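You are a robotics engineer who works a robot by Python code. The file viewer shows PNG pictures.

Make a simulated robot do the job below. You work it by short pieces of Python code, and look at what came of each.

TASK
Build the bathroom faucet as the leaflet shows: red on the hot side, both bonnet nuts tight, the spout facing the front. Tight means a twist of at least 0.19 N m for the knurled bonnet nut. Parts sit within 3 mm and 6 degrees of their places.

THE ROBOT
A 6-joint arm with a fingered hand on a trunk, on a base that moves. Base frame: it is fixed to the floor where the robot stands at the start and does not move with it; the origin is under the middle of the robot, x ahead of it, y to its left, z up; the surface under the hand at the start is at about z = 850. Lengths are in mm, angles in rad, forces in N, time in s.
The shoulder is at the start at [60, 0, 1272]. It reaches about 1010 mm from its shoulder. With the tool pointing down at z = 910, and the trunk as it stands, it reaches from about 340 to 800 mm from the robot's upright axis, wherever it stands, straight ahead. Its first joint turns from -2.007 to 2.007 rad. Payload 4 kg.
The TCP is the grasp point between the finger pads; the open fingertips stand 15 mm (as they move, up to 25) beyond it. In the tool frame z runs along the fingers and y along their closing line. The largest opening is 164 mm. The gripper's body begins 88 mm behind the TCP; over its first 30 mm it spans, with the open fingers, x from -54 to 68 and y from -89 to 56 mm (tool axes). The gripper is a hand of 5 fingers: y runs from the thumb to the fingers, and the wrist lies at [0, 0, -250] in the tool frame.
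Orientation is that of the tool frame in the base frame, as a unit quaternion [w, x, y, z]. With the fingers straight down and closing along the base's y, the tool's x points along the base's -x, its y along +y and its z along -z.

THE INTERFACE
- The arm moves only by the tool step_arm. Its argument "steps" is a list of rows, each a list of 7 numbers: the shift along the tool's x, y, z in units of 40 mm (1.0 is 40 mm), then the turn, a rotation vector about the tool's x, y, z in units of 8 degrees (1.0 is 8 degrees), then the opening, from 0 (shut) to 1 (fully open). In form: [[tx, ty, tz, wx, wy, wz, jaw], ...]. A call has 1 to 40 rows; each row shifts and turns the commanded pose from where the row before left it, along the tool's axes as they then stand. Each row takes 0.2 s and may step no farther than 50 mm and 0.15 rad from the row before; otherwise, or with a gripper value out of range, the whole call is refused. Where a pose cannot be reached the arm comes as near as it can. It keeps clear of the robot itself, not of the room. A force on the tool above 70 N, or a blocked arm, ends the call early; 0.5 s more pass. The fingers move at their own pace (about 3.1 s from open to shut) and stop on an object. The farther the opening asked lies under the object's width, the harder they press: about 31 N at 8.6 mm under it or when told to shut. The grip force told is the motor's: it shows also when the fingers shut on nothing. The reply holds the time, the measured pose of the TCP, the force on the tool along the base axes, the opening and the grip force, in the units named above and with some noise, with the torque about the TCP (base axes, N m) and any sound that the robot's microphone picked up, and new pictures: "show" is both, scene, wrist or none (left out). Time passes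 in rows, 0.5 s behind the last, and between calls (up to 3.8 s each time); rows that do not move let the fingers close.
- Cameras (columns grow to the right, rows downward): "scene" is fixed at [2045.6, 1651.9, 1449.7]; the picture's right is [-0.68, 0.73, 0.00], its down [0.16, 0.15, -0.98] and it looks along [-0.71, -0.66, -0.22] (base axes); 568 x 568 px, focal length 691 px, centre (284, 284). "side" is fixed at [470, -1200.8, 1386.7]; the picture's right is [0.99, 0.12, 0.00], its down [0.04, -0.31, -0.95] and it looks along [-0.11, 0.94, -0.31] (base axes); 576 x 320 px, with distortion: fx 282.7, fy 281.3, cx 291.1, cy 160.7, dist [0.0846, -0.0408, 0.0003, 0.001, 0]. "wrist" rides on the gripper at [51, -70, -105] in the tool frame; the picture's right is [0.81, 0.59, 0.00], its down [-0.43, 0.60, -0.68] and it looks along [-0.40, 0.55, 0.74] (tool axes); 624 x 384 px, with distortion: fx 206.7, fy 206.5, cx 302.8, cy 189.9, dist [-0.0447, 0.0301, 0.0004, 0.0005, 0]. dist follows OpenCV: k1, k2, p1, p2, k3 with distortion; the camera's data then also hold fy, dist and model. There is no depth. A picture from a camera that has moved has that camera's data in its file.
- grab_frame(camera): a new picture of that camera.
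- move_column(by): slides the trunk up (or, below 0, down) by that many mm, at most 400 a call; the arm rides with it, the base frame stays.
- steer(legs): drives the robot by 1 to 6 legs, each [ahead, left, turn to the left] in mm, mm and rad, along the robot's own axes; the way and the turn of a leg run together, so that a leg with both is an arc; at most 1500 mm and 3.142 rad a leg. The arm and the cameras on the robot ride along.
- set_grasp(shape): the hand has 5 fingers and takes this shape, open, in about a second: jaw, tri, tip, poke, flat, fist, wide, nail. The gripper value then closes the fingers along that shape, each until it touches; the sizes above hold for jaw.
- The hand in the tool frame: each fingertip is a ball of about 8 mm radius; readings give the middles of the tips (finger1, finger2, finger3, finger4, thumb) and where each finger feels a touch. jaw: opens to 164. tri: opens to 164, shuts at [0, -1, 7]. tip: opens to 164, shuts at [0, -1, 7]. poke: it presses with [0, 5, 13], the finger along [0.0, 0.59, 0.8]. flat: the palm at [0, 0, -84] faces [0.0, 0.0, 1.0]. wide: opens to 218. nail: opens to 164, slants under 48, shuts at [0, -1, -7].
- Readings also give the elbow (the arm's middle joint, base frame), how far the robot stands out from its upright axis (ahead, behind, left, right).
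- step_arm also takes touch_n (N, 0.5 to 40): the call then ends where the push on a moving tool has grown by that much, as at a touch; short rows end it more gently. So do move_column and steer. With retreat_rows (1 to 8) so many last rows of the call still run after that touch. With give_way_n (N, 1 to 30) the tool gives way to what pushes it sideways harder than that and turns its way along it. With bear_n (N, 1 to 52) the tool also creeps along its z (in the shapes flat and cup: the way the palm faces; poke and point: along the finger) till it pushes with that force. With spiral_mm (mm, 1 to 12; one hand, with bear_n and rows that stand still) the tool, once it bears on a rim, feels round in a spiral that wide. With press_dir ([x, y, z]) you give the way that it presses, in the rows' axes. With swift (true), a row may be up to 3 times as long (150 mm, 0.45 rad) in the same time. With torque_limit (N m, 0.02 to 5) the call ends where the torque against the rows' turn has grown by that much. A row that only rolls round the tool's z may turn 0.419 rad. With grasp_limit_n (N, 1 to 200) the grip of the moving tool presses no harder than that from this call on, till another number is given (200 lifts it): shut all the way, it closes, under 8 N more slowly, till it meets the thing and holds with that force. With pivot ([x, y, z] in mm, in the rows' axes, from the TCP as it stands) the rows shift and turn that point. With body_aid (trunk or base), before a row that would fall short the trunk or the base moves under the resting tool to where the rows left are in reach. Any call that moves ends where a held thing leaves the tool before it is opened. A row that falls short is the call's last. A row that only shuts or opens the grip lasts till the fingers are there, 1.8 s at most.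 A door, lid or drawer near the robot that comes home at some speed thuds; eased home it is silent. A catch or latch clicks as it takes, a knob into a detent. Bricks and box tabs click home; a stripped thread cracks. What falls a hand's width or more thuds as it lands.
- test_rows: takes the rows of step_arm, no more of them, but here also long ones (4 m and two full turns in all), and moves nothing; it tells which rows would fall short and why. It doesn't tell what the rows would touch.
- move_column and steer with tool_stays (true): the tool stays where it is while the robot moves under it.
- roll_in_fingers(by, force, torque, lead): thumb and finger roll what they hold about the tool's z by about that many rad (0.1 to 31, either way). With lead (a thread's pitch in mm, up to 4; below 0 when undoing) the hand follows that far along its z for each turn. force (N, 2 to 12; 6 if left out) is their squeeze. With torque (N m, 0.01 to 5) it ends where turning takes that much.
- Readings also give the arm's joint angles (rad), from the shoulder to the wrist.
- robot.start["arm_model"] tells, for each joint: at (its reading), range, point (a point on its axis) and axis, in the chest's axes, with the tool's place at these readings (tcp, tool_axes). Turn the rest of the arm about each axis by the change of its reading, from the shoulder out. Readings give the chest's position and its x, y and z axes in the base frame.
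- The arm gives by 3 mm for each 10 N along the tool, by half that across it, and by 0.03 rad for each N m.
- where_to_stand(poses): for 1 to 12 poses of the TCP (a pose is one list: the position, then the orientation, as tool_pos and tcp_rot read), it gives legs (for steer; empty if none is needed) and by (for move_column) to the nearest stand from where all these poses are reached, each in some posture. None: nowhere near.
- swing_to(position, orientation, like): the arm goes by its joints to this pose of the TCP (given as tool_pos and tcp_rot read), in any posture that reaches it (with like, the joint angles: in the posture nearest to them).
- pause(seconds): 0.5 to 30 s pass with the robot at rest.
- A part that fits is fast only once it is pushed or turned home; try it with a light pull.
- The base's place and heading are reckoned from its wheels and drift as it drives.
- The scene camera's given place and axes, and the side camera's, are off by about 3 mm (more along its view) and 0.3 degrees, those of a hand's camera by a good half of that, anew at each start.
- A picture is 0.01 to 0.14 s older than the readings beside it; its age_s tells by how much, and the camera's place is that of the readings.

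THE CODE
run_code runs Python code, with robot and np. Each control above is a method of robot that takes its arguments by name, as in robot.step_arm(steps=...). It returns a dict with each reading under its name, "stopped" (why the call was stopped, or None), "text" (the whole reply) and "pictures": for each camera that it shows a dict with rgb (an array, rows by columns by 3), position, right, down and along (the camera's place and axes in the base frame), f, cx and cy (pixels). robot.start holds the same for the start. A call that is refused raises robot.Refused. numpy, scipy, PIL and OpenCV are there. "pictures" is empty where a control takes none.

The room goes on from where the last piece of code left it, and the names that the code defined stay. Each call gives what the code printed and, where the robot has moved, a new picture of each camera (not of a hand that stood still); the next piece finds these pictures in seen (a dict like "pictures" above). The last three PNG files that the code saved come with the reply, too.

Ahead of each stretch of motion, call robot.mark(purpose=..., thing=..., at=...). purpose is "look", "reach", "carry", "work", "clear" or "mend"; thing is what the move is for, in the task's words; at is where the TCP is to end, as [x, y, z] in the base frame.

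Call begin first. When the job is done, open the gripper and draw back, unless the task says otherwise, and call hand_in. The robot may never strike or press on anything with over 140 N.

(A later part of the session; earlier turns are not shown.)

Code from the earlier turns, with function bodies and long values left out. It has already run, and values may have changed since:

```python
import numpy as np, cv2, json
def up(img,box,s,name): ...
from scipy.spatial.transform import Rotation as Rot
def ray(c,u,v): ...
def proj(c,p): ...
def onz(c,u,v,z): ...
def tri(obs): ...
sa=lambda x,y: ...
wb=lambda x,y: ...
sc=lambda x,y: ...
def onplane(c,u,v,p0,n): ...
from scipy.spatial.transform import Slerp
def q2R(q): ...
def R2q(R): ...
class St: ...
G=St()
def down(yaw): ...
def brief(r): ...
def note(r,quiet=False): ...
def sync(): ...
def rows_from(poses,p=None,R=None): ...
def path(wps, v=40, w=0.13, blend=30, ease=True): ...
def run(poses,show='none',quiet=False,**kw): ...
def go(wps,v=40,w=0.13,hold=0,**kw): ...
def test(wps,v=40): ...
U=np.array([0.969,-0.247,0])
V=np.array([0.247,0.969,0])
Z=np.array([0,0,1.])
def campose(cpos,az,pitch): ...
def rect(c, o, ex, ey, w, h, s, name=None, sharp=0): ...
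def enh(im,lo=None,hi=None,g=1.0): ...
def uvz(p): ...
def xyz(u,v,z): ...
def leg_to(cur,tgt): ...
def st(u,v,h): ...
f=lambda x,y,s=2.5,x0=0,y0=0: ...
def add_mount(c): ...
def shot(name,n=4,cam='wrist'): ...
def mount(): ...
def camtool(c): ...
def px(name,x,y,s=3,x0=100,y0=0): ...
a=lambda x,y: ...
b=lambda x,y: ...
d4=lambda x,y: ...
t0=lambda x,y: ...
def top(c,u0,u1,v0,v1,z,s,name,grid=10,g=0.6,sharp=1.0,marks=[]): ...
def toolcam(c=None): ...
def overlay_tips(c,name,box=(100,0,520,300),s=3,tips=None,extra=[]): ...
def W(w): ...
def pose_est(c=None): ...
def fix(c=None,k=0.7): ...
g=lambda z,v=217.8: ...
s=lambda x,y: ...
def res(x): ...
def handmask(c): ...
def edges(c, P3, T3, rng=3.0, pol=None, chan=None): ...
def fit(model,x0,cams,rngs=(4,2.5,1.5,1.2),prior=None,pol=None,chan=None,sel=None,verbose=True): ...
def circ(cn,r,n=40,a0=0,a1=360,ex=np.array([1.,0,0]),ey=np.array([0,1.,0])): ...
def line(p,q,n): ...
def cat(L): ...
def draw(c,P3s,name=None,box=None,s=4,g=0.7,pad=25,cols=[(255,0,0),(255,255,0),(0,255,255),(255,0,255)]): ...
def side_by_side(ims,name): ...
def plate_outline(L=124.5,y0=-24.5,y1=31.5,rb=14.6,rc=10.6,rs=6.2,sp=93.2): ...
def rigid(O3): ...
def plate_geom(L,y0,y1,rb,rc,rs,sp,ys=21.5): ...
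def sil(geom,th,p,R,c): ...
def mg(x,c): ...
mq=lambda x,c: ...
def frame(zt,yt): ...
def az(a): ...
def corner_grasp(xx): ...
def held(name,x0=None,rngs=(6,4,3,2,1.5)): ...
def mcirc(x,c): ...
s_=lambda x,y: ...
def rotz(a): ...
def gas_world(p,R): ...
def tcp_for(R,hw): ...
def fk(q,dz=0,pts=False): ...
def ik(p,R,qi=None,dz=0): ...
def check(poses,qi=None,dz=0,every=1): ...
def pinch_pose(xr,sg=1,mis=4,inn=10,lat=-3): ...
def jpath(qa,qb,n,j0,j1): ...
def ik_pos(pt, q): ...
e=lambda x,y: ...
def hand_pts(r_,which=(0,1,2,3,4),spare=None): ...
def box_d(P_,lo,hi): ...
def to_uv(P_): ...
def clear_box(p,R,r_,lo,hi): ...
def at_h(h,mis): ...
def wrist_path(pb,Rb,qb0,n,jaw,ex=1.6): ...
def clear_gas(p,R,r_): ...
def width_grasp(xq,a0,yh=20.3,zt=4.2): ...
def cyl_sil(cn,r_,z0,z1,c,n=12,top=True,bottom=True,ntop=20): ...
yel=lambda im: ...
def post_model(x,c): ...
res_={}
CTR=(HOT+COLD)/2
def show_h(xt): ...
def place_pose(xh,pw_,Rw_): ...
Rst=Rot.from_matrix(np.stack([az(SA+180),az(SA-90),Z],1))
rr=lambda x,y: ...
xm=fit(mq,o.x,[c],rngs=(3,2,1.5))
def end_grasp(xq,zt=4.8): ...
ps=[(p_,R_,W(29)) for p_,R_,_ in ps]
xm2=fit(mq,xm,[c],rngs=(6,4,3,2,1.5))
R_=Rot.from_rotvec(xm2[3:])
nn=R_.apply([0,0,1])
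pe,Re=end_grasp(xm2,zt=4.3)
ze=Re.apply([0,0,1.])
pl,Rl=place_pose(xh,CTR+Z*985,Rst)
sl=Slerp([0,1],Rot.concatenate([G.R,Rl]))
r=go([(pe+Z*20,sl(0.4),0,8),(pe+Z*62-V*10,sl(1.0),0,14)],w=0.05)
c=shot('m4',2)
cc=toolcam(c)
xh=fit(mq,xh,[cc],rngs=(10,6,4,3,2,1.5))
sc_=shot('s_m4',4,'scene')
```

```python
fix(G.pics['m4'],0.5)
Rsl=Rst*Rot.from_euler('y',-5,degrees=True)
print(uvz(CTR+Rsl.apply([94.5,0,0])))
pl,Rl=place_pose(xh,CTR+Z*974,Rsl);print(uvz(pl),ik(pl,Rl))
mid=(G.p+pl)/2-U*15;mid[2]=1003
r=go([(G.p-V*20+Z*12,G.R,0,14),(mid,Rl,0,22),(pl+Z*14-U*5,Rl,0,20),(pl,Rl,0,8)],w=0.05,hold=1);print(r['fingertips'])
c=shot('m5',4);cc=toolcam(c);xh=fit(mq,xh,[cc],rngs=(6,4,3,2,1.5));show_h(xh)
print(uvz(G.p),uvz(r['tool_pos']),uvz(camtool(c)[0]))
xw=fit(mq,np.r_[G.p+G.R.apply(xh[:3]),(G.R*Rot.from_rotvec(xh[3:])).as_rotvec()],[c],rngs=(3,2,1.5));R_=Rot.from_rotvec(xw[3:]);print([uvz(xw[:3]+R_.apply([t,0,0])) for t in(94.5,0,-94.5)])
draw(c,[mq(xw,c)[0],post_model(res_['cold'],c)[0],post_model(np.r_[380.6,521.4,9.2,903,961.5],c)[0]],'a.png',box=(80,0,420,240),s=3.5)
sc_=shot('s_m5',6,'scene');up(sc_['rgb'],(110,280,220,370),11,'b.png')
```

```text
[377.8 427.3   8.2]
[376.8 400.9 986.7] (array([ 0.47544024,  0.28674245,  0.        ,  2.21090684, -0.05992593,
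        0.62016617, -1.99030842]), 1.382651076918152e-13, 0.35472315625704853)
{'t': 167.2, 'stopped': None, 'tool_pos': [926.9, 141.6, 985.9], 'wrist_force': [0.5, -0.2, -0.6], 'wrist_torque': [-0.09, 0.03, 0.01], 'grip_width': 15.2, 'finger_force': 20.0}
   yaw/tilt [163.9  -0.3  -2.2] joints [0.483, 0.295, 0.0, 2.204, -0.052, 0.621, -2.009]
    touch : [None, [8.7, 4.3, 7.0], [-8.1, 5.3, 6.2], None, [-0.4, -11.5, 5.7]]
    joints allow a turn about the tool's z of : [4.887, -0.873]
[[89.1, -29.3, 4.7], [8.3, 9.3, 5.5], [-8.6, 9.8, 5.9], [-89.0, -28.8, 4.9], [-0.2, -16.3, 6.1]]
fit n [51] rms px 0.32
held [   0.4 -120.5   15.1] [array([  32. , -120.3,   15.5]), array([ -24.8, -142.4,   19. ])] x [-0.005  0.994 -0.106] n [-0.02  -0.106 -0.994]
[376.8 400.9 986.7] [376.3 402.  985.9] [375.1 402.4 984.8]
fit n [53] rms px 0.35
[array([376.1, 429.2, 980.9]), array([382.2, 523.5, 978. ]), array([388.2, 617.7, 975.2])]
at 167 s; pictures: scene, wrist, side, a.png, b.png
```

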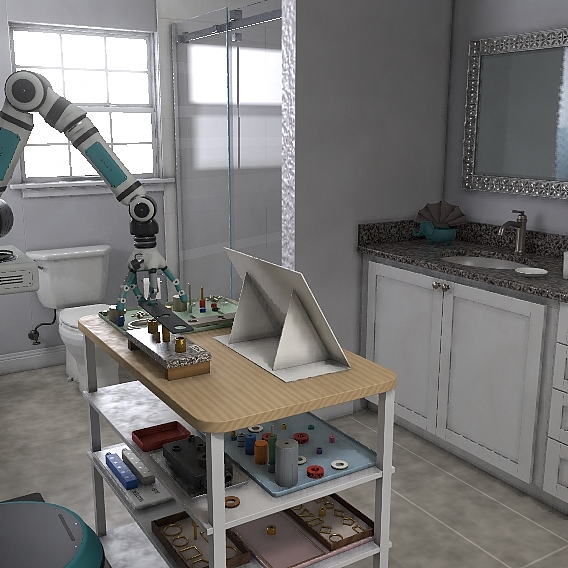

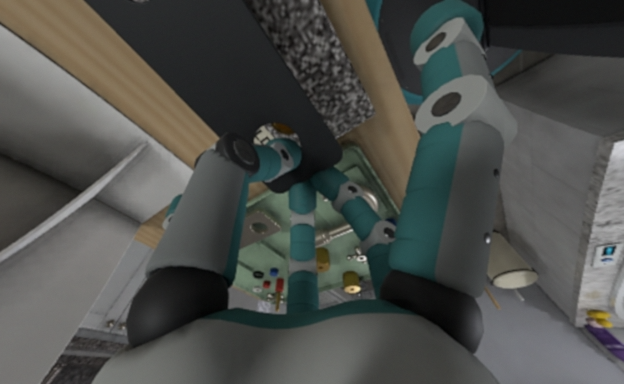

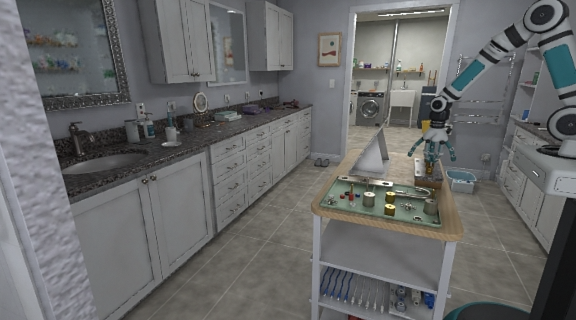

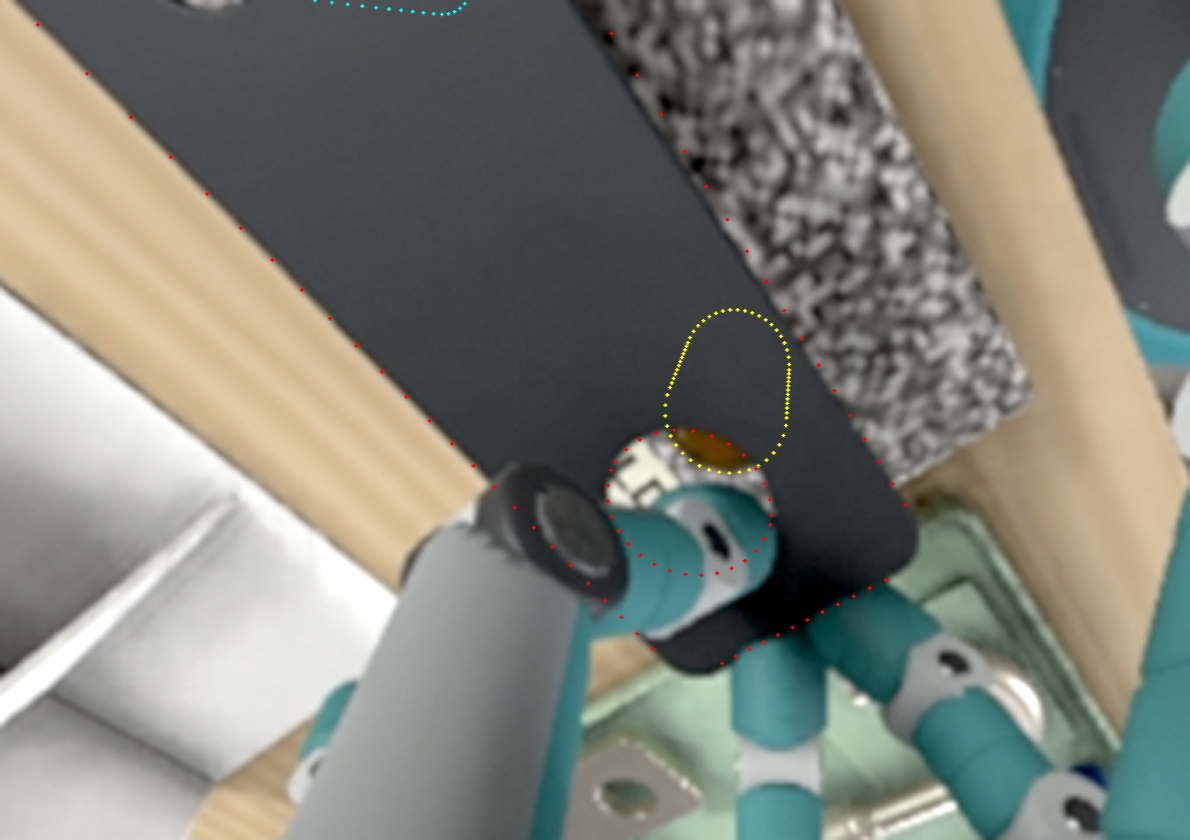

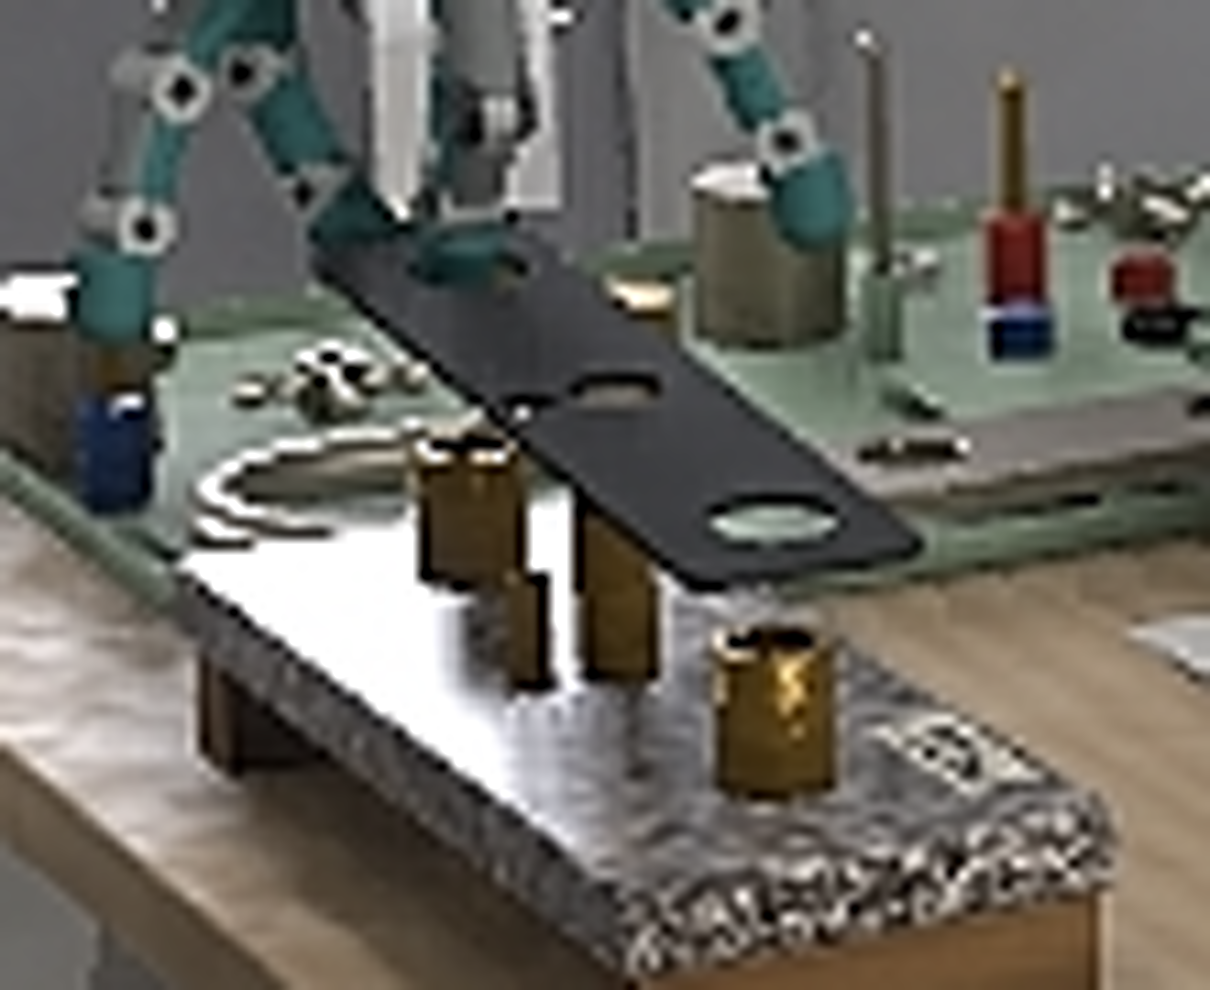

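```python
import inspect
print(G.p, uvz(G.p), G.j)
print(G.last['text'])
```

```text
[927.16514707 140.40761426 986.70357753] [376.8 400.9 986.7] 0.0
t: 167.2
tool_pos: [926.9, 141.6, 985.9]
tcp_rot: [-0.019, 0.99, -0.14, 0.0]
wrist_force: [0.5, -0.2, -0.6]
wrist_torque: [-0.09, 0.03, 0.01]
grip_width: 15.2
finger_force: 20.0
shape: tri
fingertips: [[89.1, -29.3, 4.7], [8.3, 9.3, 5.5], [-8.6, 9.8, 5.9], [-89.0, -28.8, 4.9], [-0.2, -16.3, 6.1]]
touch: [-, [8.7, 4.3, 7.0], [-8.1, 5.3, 6.2], -, [-0.4, -11.5, 5.7]]
joint angles: [0.483, 0.295, 0.0, 2.204, -0.052, 0.621, -2.009]
elbow: [1122.8, -57.7, 1536.8]
joints allow a turn about the tool's z of: [4.887, -0.873]
trunk travel left (down, up): [-741.0, 249.0]
robot x, y, heading: [1282.1, -168.7, 2.862]
stands out: [529.0, 312.0, 319.0, 308.0]
chest position: [1282.3, -169.3, 1210.8]
chest axes: [[-0.9612, 0.2758, -0.001], [-0.2758, -0.9612, -0.0001], [-0.001, 0.0002, 1.0]]
at 167 s; pictures: none, as the robot has not moved
```

```python
c=shot('n0',4); cs=shot('n0s',4,'scene'); cd=shot('n0d',4,'side')
up(enh(c['rgbf'],g=0.7),(0,0,624,384),2,'a.png')
q=proj(cs,xyz(380,520,950)); print(q)
up(enh(cs['rgbf'],g=0.7),(int(q[0]-70),int(q[1]-50),int(q[0]+70),int(q[1]+50)),8,'b.png')
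q=proj(cd,xyz(380,520,950)); print(q)
up(enh(cd['rgbf'],g=0.7),(int(q[0]-50),int(q[1]-35),int(q[0]+50),int(q[1]+35)),10,'c.png')
print(xh, uvz(camtool(c)[0]))
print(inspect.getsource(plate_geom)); print(mq)
```

```text
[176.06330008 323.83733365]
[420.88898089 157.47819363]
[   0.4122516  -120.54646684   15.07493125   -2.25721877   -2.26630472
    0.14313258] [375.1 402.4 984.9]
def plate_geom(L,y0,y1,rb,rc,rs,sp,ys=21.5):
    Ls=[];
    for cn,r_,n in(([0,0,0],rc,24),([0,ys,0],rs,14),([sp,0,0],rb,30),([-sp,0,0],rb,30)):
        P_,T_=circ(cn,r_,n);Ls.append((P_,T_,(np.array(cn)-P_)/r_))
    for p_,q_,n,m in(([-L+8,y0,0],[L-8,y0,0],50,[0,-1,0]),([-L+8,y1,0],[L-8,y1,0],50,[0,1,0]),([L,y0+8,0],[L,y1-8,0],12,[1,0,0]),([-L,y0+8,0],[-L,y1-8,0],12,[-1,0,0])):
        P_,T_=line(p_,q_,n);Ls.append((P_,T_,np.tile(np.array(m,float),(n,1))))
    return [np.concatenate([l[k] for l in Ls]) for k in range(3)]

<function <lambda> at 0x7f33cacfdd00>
at 167 s; pictures: a.png, b.png, c.png
```

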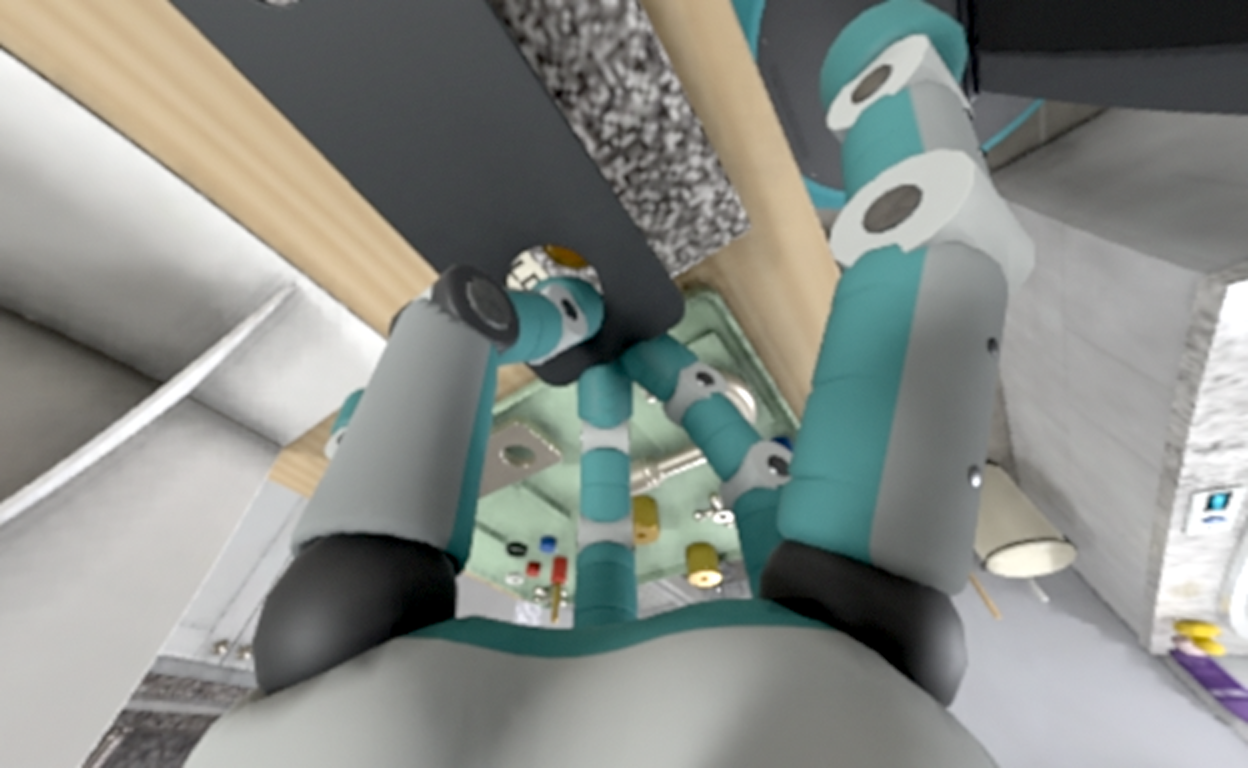

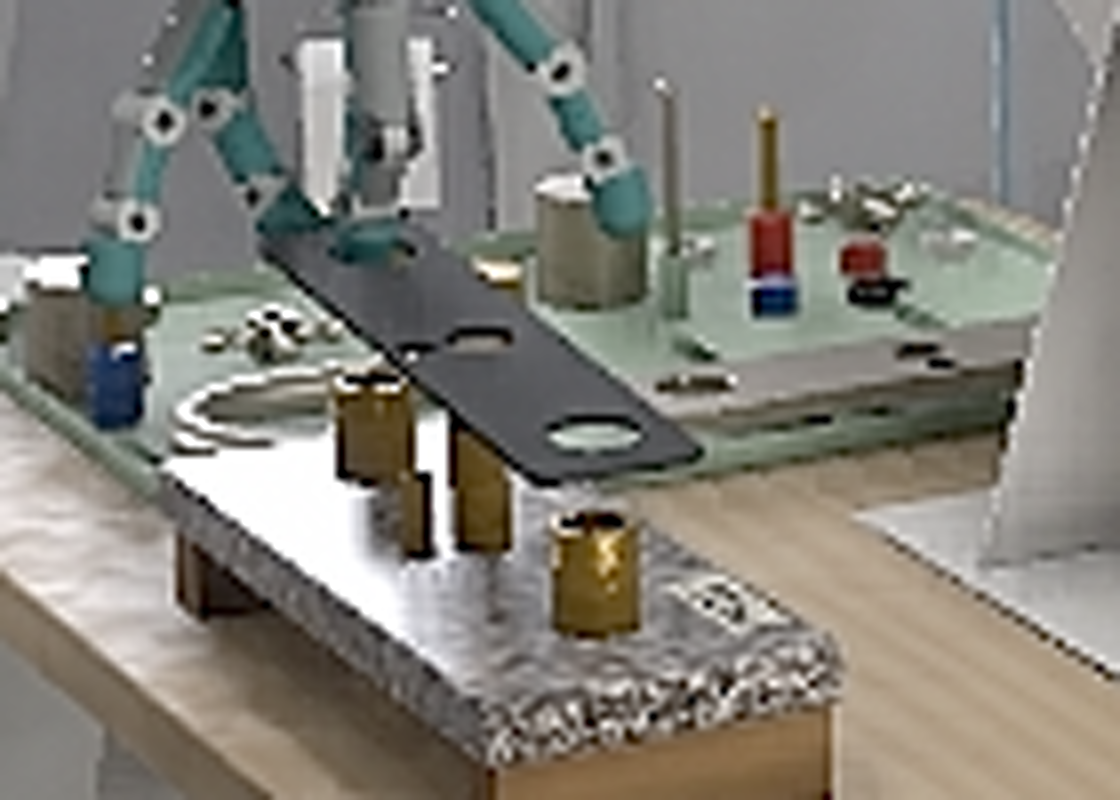

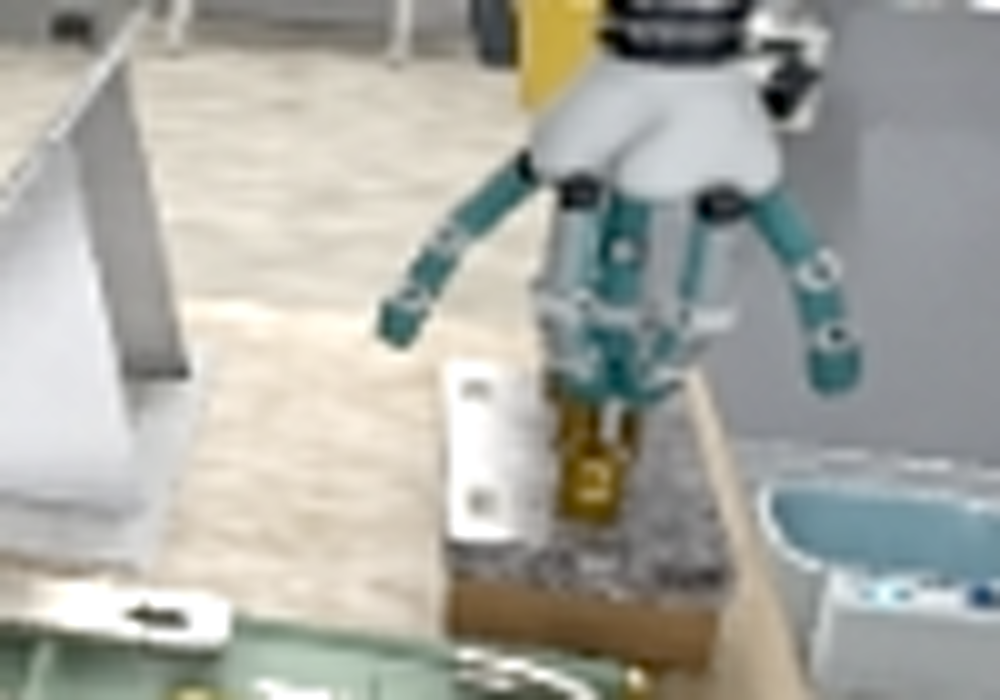

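```python
tgt=G.p+xyz(1.0,-0.8,0)-xyz(0,0,0); 
robot.mark(purpose='carry',thing='gasket',at=[float(x) for x in tgt-[0,0,34]])
r=go([(tgt-[0,0,6],G.R,0,5),(tgt-[0,0,22],G.R,0,4)],touch_n=3)
def views(name,pt,ws=(70,50),s=8):
    c=shot(name,3); cs=shot(name+'s',3,'scene')
    up(enh(c['rgbf'],g=0.7),(0,0,624,384),2,'a.png')
    q=proj(cs,pt)
    up(enh(cs['rgbf'],g=0.7),(int(q[0]-ws[0]),int(q[1]-ws[1]),int(q[0]+ws[0]),int(q[1]+ws[1])),s,'b.png')
    return c,cs
c,cs=views('n1',xyz(380,520,950))
print(uvz(camtool(c)[0]),uvz(G.p))
```

```text
{'t': 169.1, 'stopped': None, 'tool_pos': [927.1, 140.5, 964.3], 'wrist_force': [-0.8, 0.0, -1.3], 'wrist_torque': [-0.06, 0.02, -0.03], 'grip_width': 16.2, 'finger_force': 20.2}
   yaw/tilt [163.9  -0.2  -2.2] joints [0.483, 0.342, 0.0, 2.213, -0.058, 0.567, -2.004]
    touch : [None, [8.9, 5.2, 6.1], [-8.1, 5.2, 6.4], None, [0.6, -10.8, 4.8]]
    joints allow a turn about the tool's z of : [4.887, -0.873]
[378.  400.1 964.7] [377.8 400.1 964.7]
at 169 s; pictures: scene, wrist, side, a.png, b.png
```

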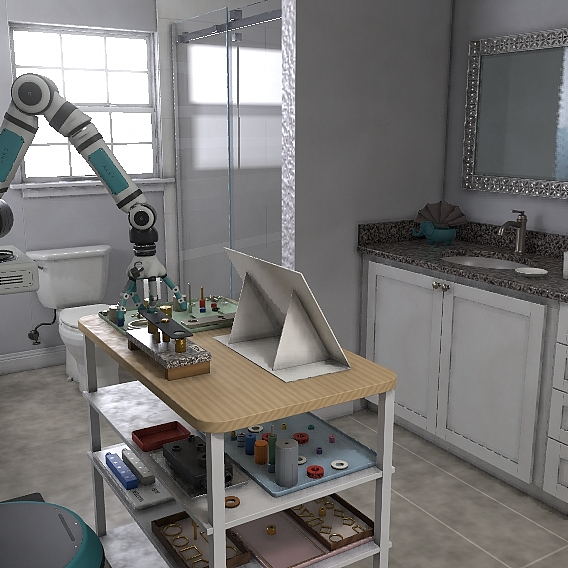

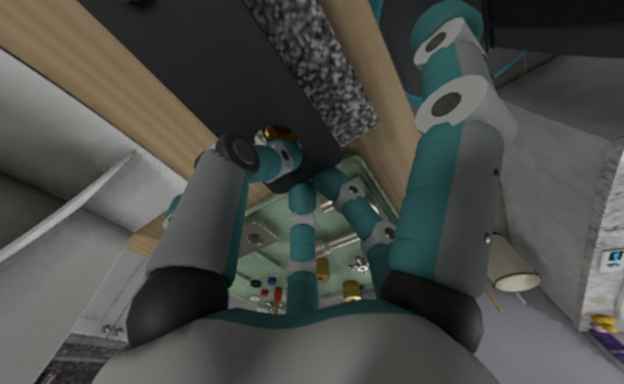

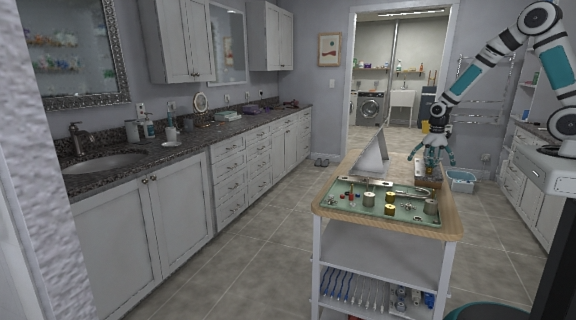

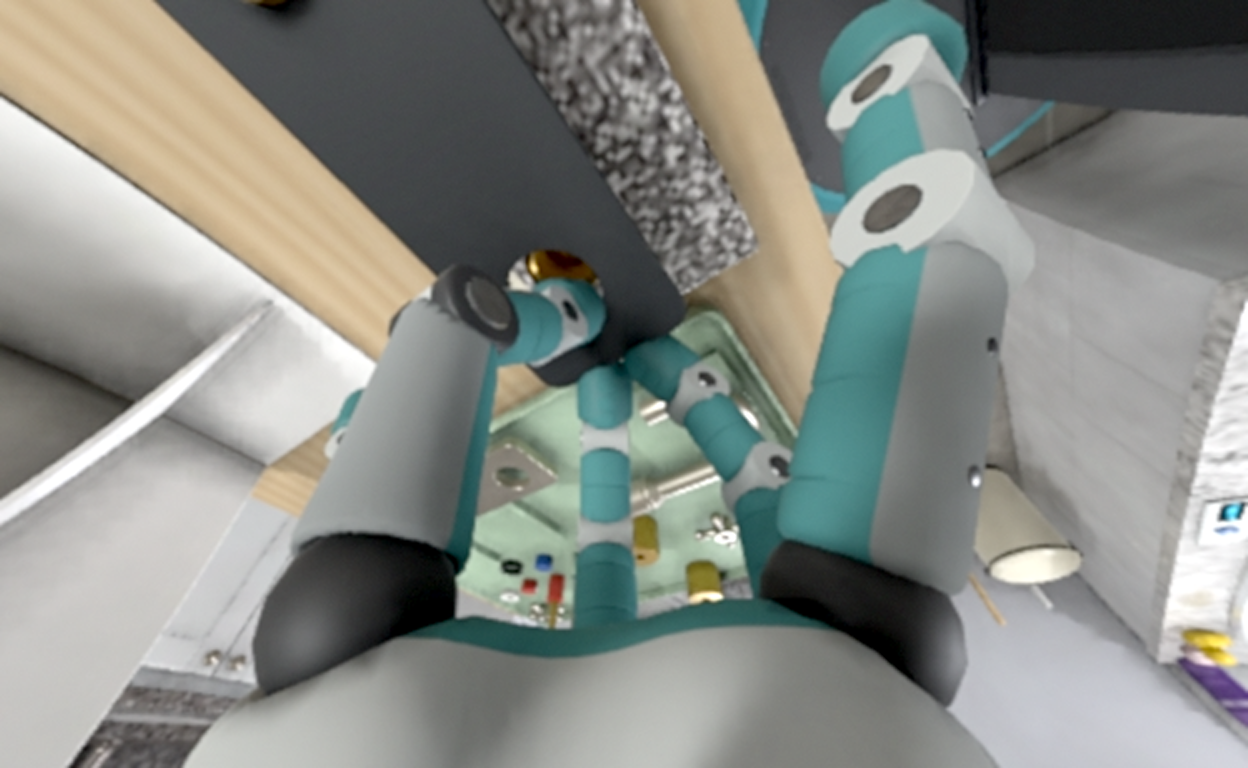

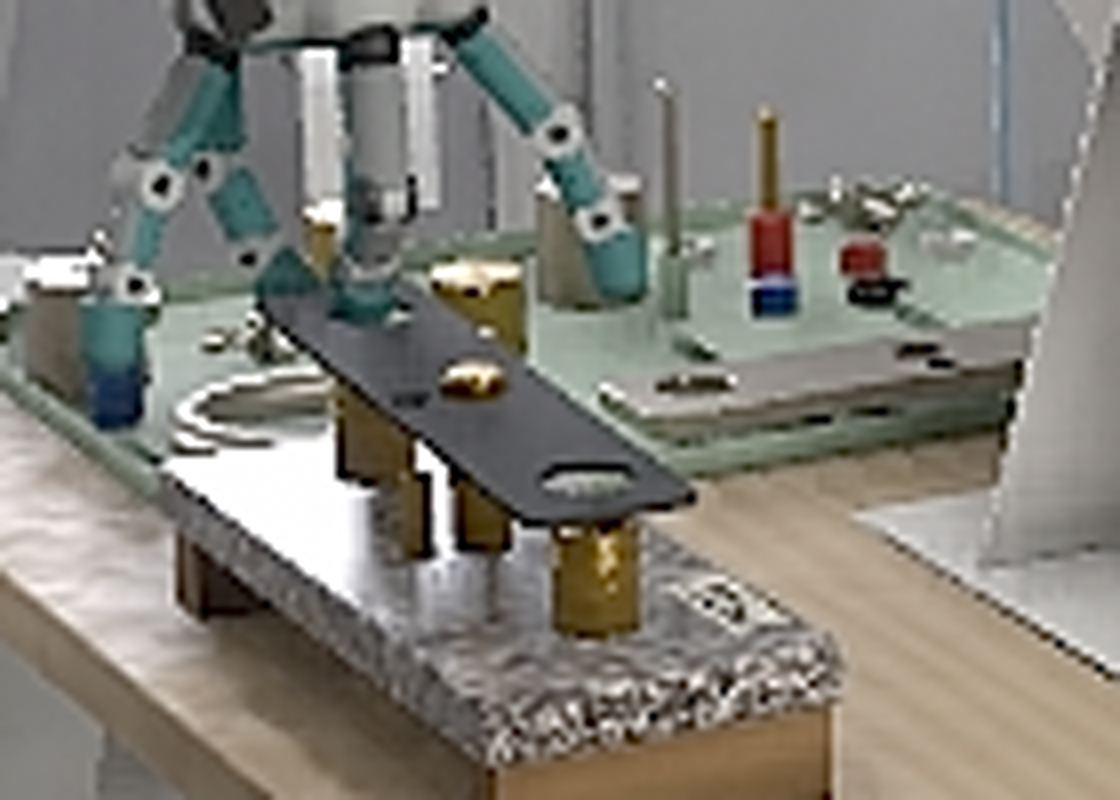

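```python
tgt=G.p+xyz(-0.5,0.7,0)-xyz(0,0,0); 
r=go([(tgt-[0,0,3],G.R,0,3),(tgt-[0,0,13],G.R,0,4)],touch_n=3)
c,cs=views('n2',xyz(380,520,950))
print(uvz(camtool(c)[0]),uvz(G.p))
```

```text
{'t': 170.4, 'stopped': None, 'tool_pos': [927.8, 141.3, 952.2], 'wrist_force': [-1.0, -1.7, -0.6], 'wrist_torque': [-0.06, 0.04, -0.01], 'grip_width': 16.6, 'finger_force': 20.2}
   yaw/tilt [163.9  -0.2  -2.2] joints [0.485, 0.375, 0.0, 2.206, -0.059, 0.539, -2.002]
    touch : [None, [9.6, 6.2, 6.3], [-9.0, 5.6, 6.2], None, [0.3, -9.7, 4.9]]
    joints allow a turn about the tool's z of : [4.887, -1.047]
[377.4 401.2 952.4] [377.3 400.8 951.7]
at 170 s; pictures: scene, wrist, side, a.png, b.png
```

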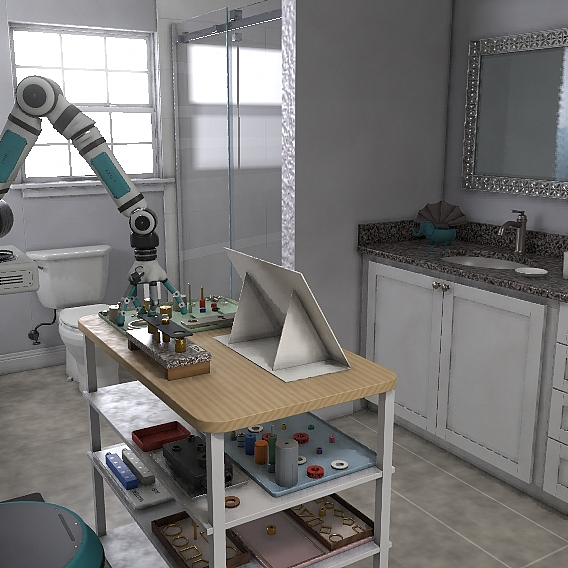

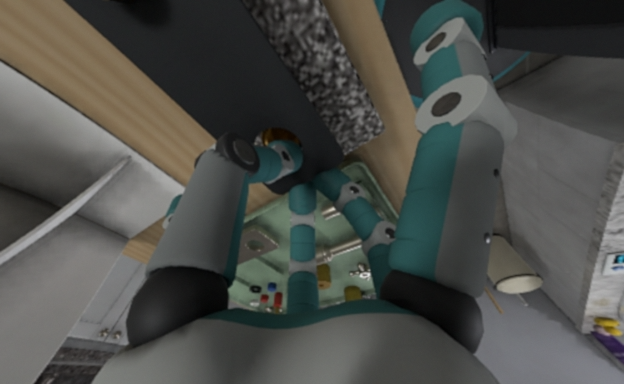

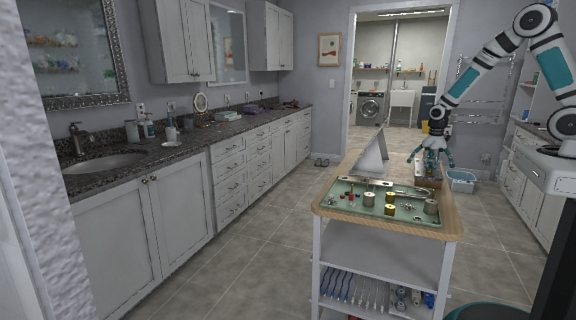

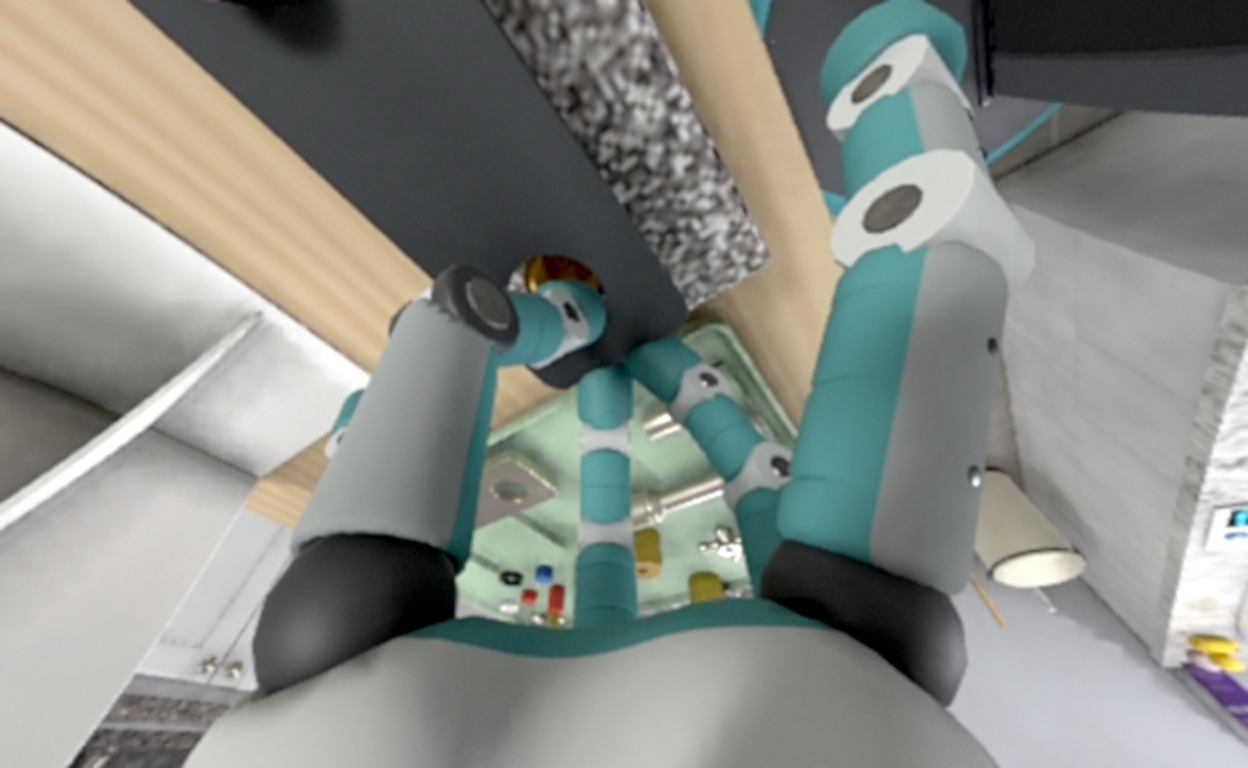

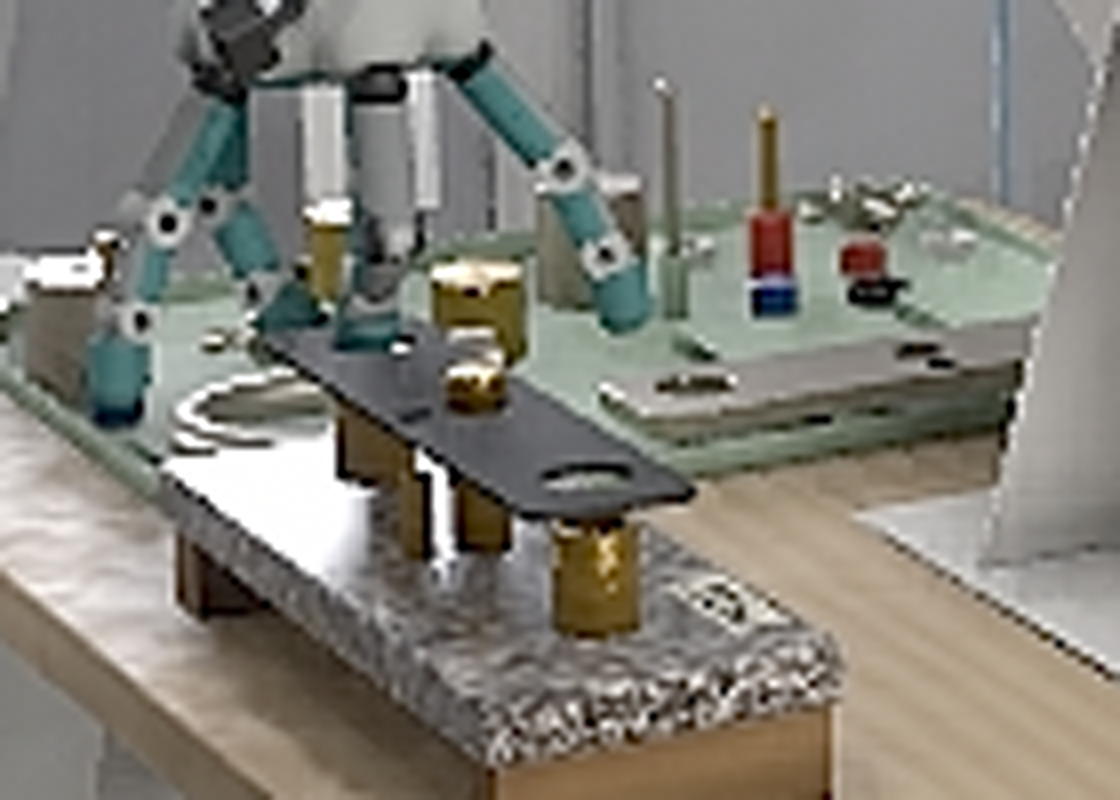

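```python
tgt=G.p+xyz(0,-0.8,0)-xyz(0,0,0); 
robot.mark(purpose='clear',thing='gasket',at=[float(x) for x in tgt])
r=run([(tgt,G.R,0),(tgt,G.R,W(33)),(tgt,G.R,W(33))])
c,cs=views('n3',xyz(380,520,950))
print(uvz(camtool(c)[0]),uvz(G.p), r['text'])
```

```text
{'t': 172.3, 'stopped': None, 'tool_pos': [927.5, 140.8, 951.7], 'wrist_force': [0.9, -0.9, 0.6], 'wrist_torque': [-0.01, 0.0, 0.0], 'grip_width': 32.1, 'finger_force': 0.1}
   yaw/tilt [163.8  -0.3  -2.4] joints [0.482, 0.375, 0.0, 2.208, -0.063, 0.536, -1.995]
    mean force : [-0.13, 0.09, -0.02]
    joints allow a turn about the tool's z of : [4.887, -1.047]
[377.6 401.  949.2] [377.3 400.  951.7] t: 172.3
tool_pos: [927.5, 140.8, 951.7]
tcp_rot: [-0.021, 0.99, -0.141, 0.0]
wrist_force: [0.9, -0.9, 0.6]
mean force: [-0.13, 0.09, -0.02]
wrist_torque: [-0.01, 0.0, 0.0]
grip_width: 32.1
finger_force: 0.1
shape: tri
fingertips: [[111.3, -36.5, -8.8], [13.9, 19.1, 6.7], [-13.9, 20.0, 6.2], [-112.0, -36.2, -9.7], [0.4, -25.1, 6.5]]
joint angles: [0.482, 0.375, 0.0, 2.208, -0.063, 0.536, -1.995]
elbow: [1104.6, -38.8, 1524.8]
joints allow a turn about the tool's z of: [4.887, -1.047]
trunk travel left (down, up): [-741.0, 249.0]
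robot x, y, heading: [1282.1, -168.7, 2.862]
stands out: [553.0, 312.0, 319.0, 308.0]
chest position: [1282.3, -169.3, 1210.8]
chest axes: [[-0.9612, 0.2758, -0.001], [-0.2758, -0.9612, -0.0001], [-0.001, 0.0002, 1.0]]
at 172 s; pictures: scene, wrist, side, a.png, b.png
```

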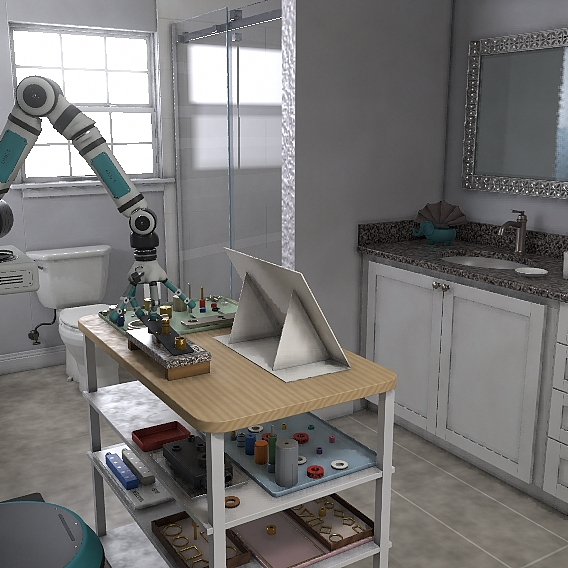

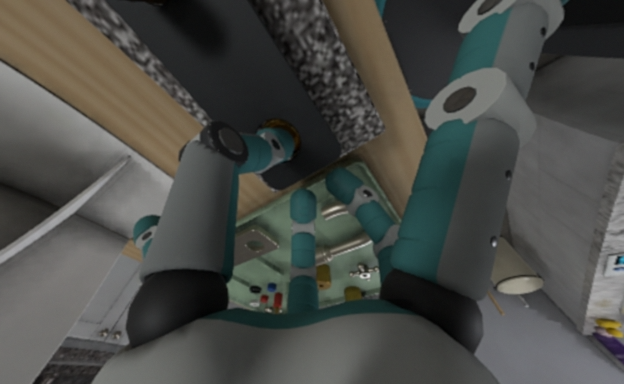

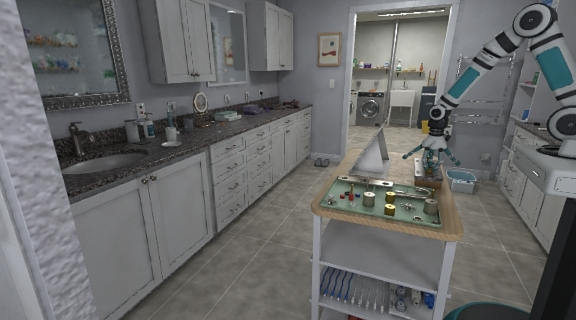

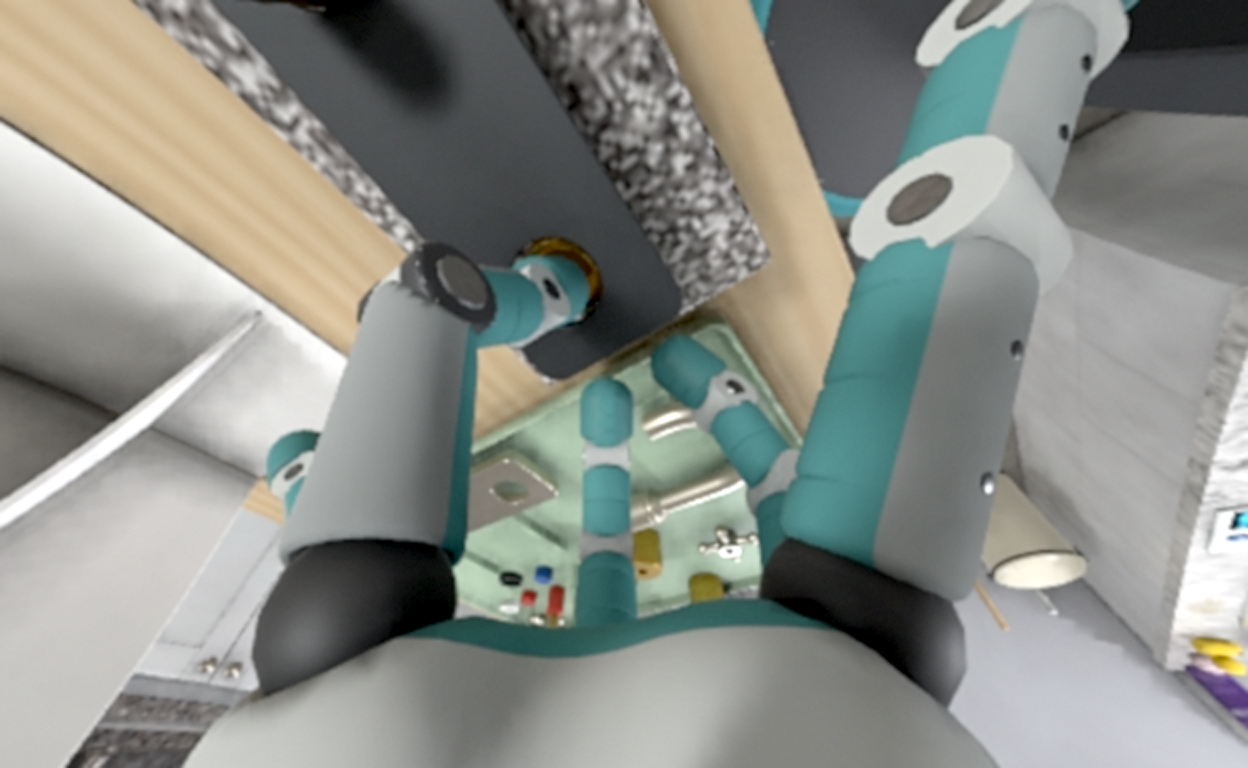

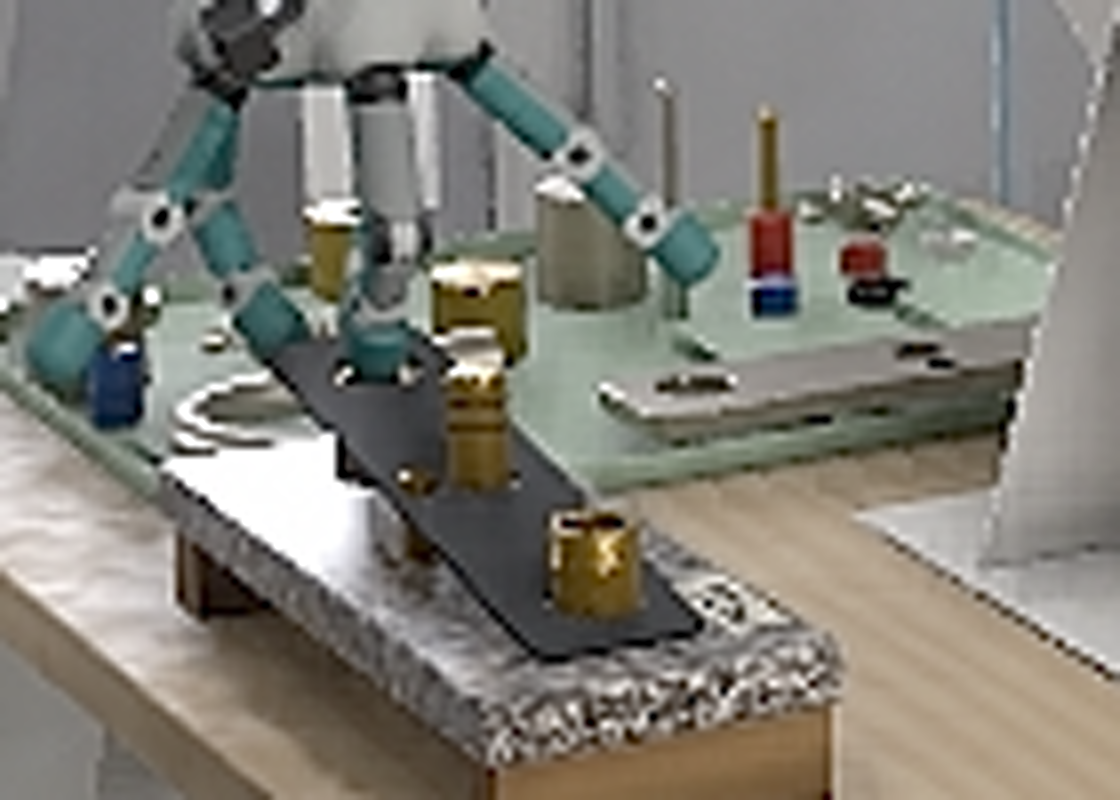

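```python
tips=np.array(G.last['fingertips'])
print([uvz(G.p+G.R.apply(t)) for t in tips])
cs=shot('n3s',8,'scene')
q=proj(cs,xyz(378,427,937))
up(enh(cs['rgbf'],g=0.6),(int(q[0]-25),int(q[1]-20),int(q[0]+25),int(q[1]+20)),20,'b.png')
c=shot('n3',6)
q=proj(c,xyz(378,427,937))
rim=circ(xyz(377.8,426.8,936.7),13.2,40)[0]
draw(c,[rim],'a.png',box=(230,95,360,205),s=8,g=0.5)
up(enh(c['rgbf'],g=0.5),(230,95,360,205),8,'c.png')
```

```text
[array([489.9, 431.9, 961.3]), array([390.5, 380.7, 944.1]), array([362.6, 380.8, 944.8]), array([266.8, 439.9, 963.5]), array([378.6, 425.3, 946.2])]
at 172 s; pictures: b.png, a.png, c.png
```

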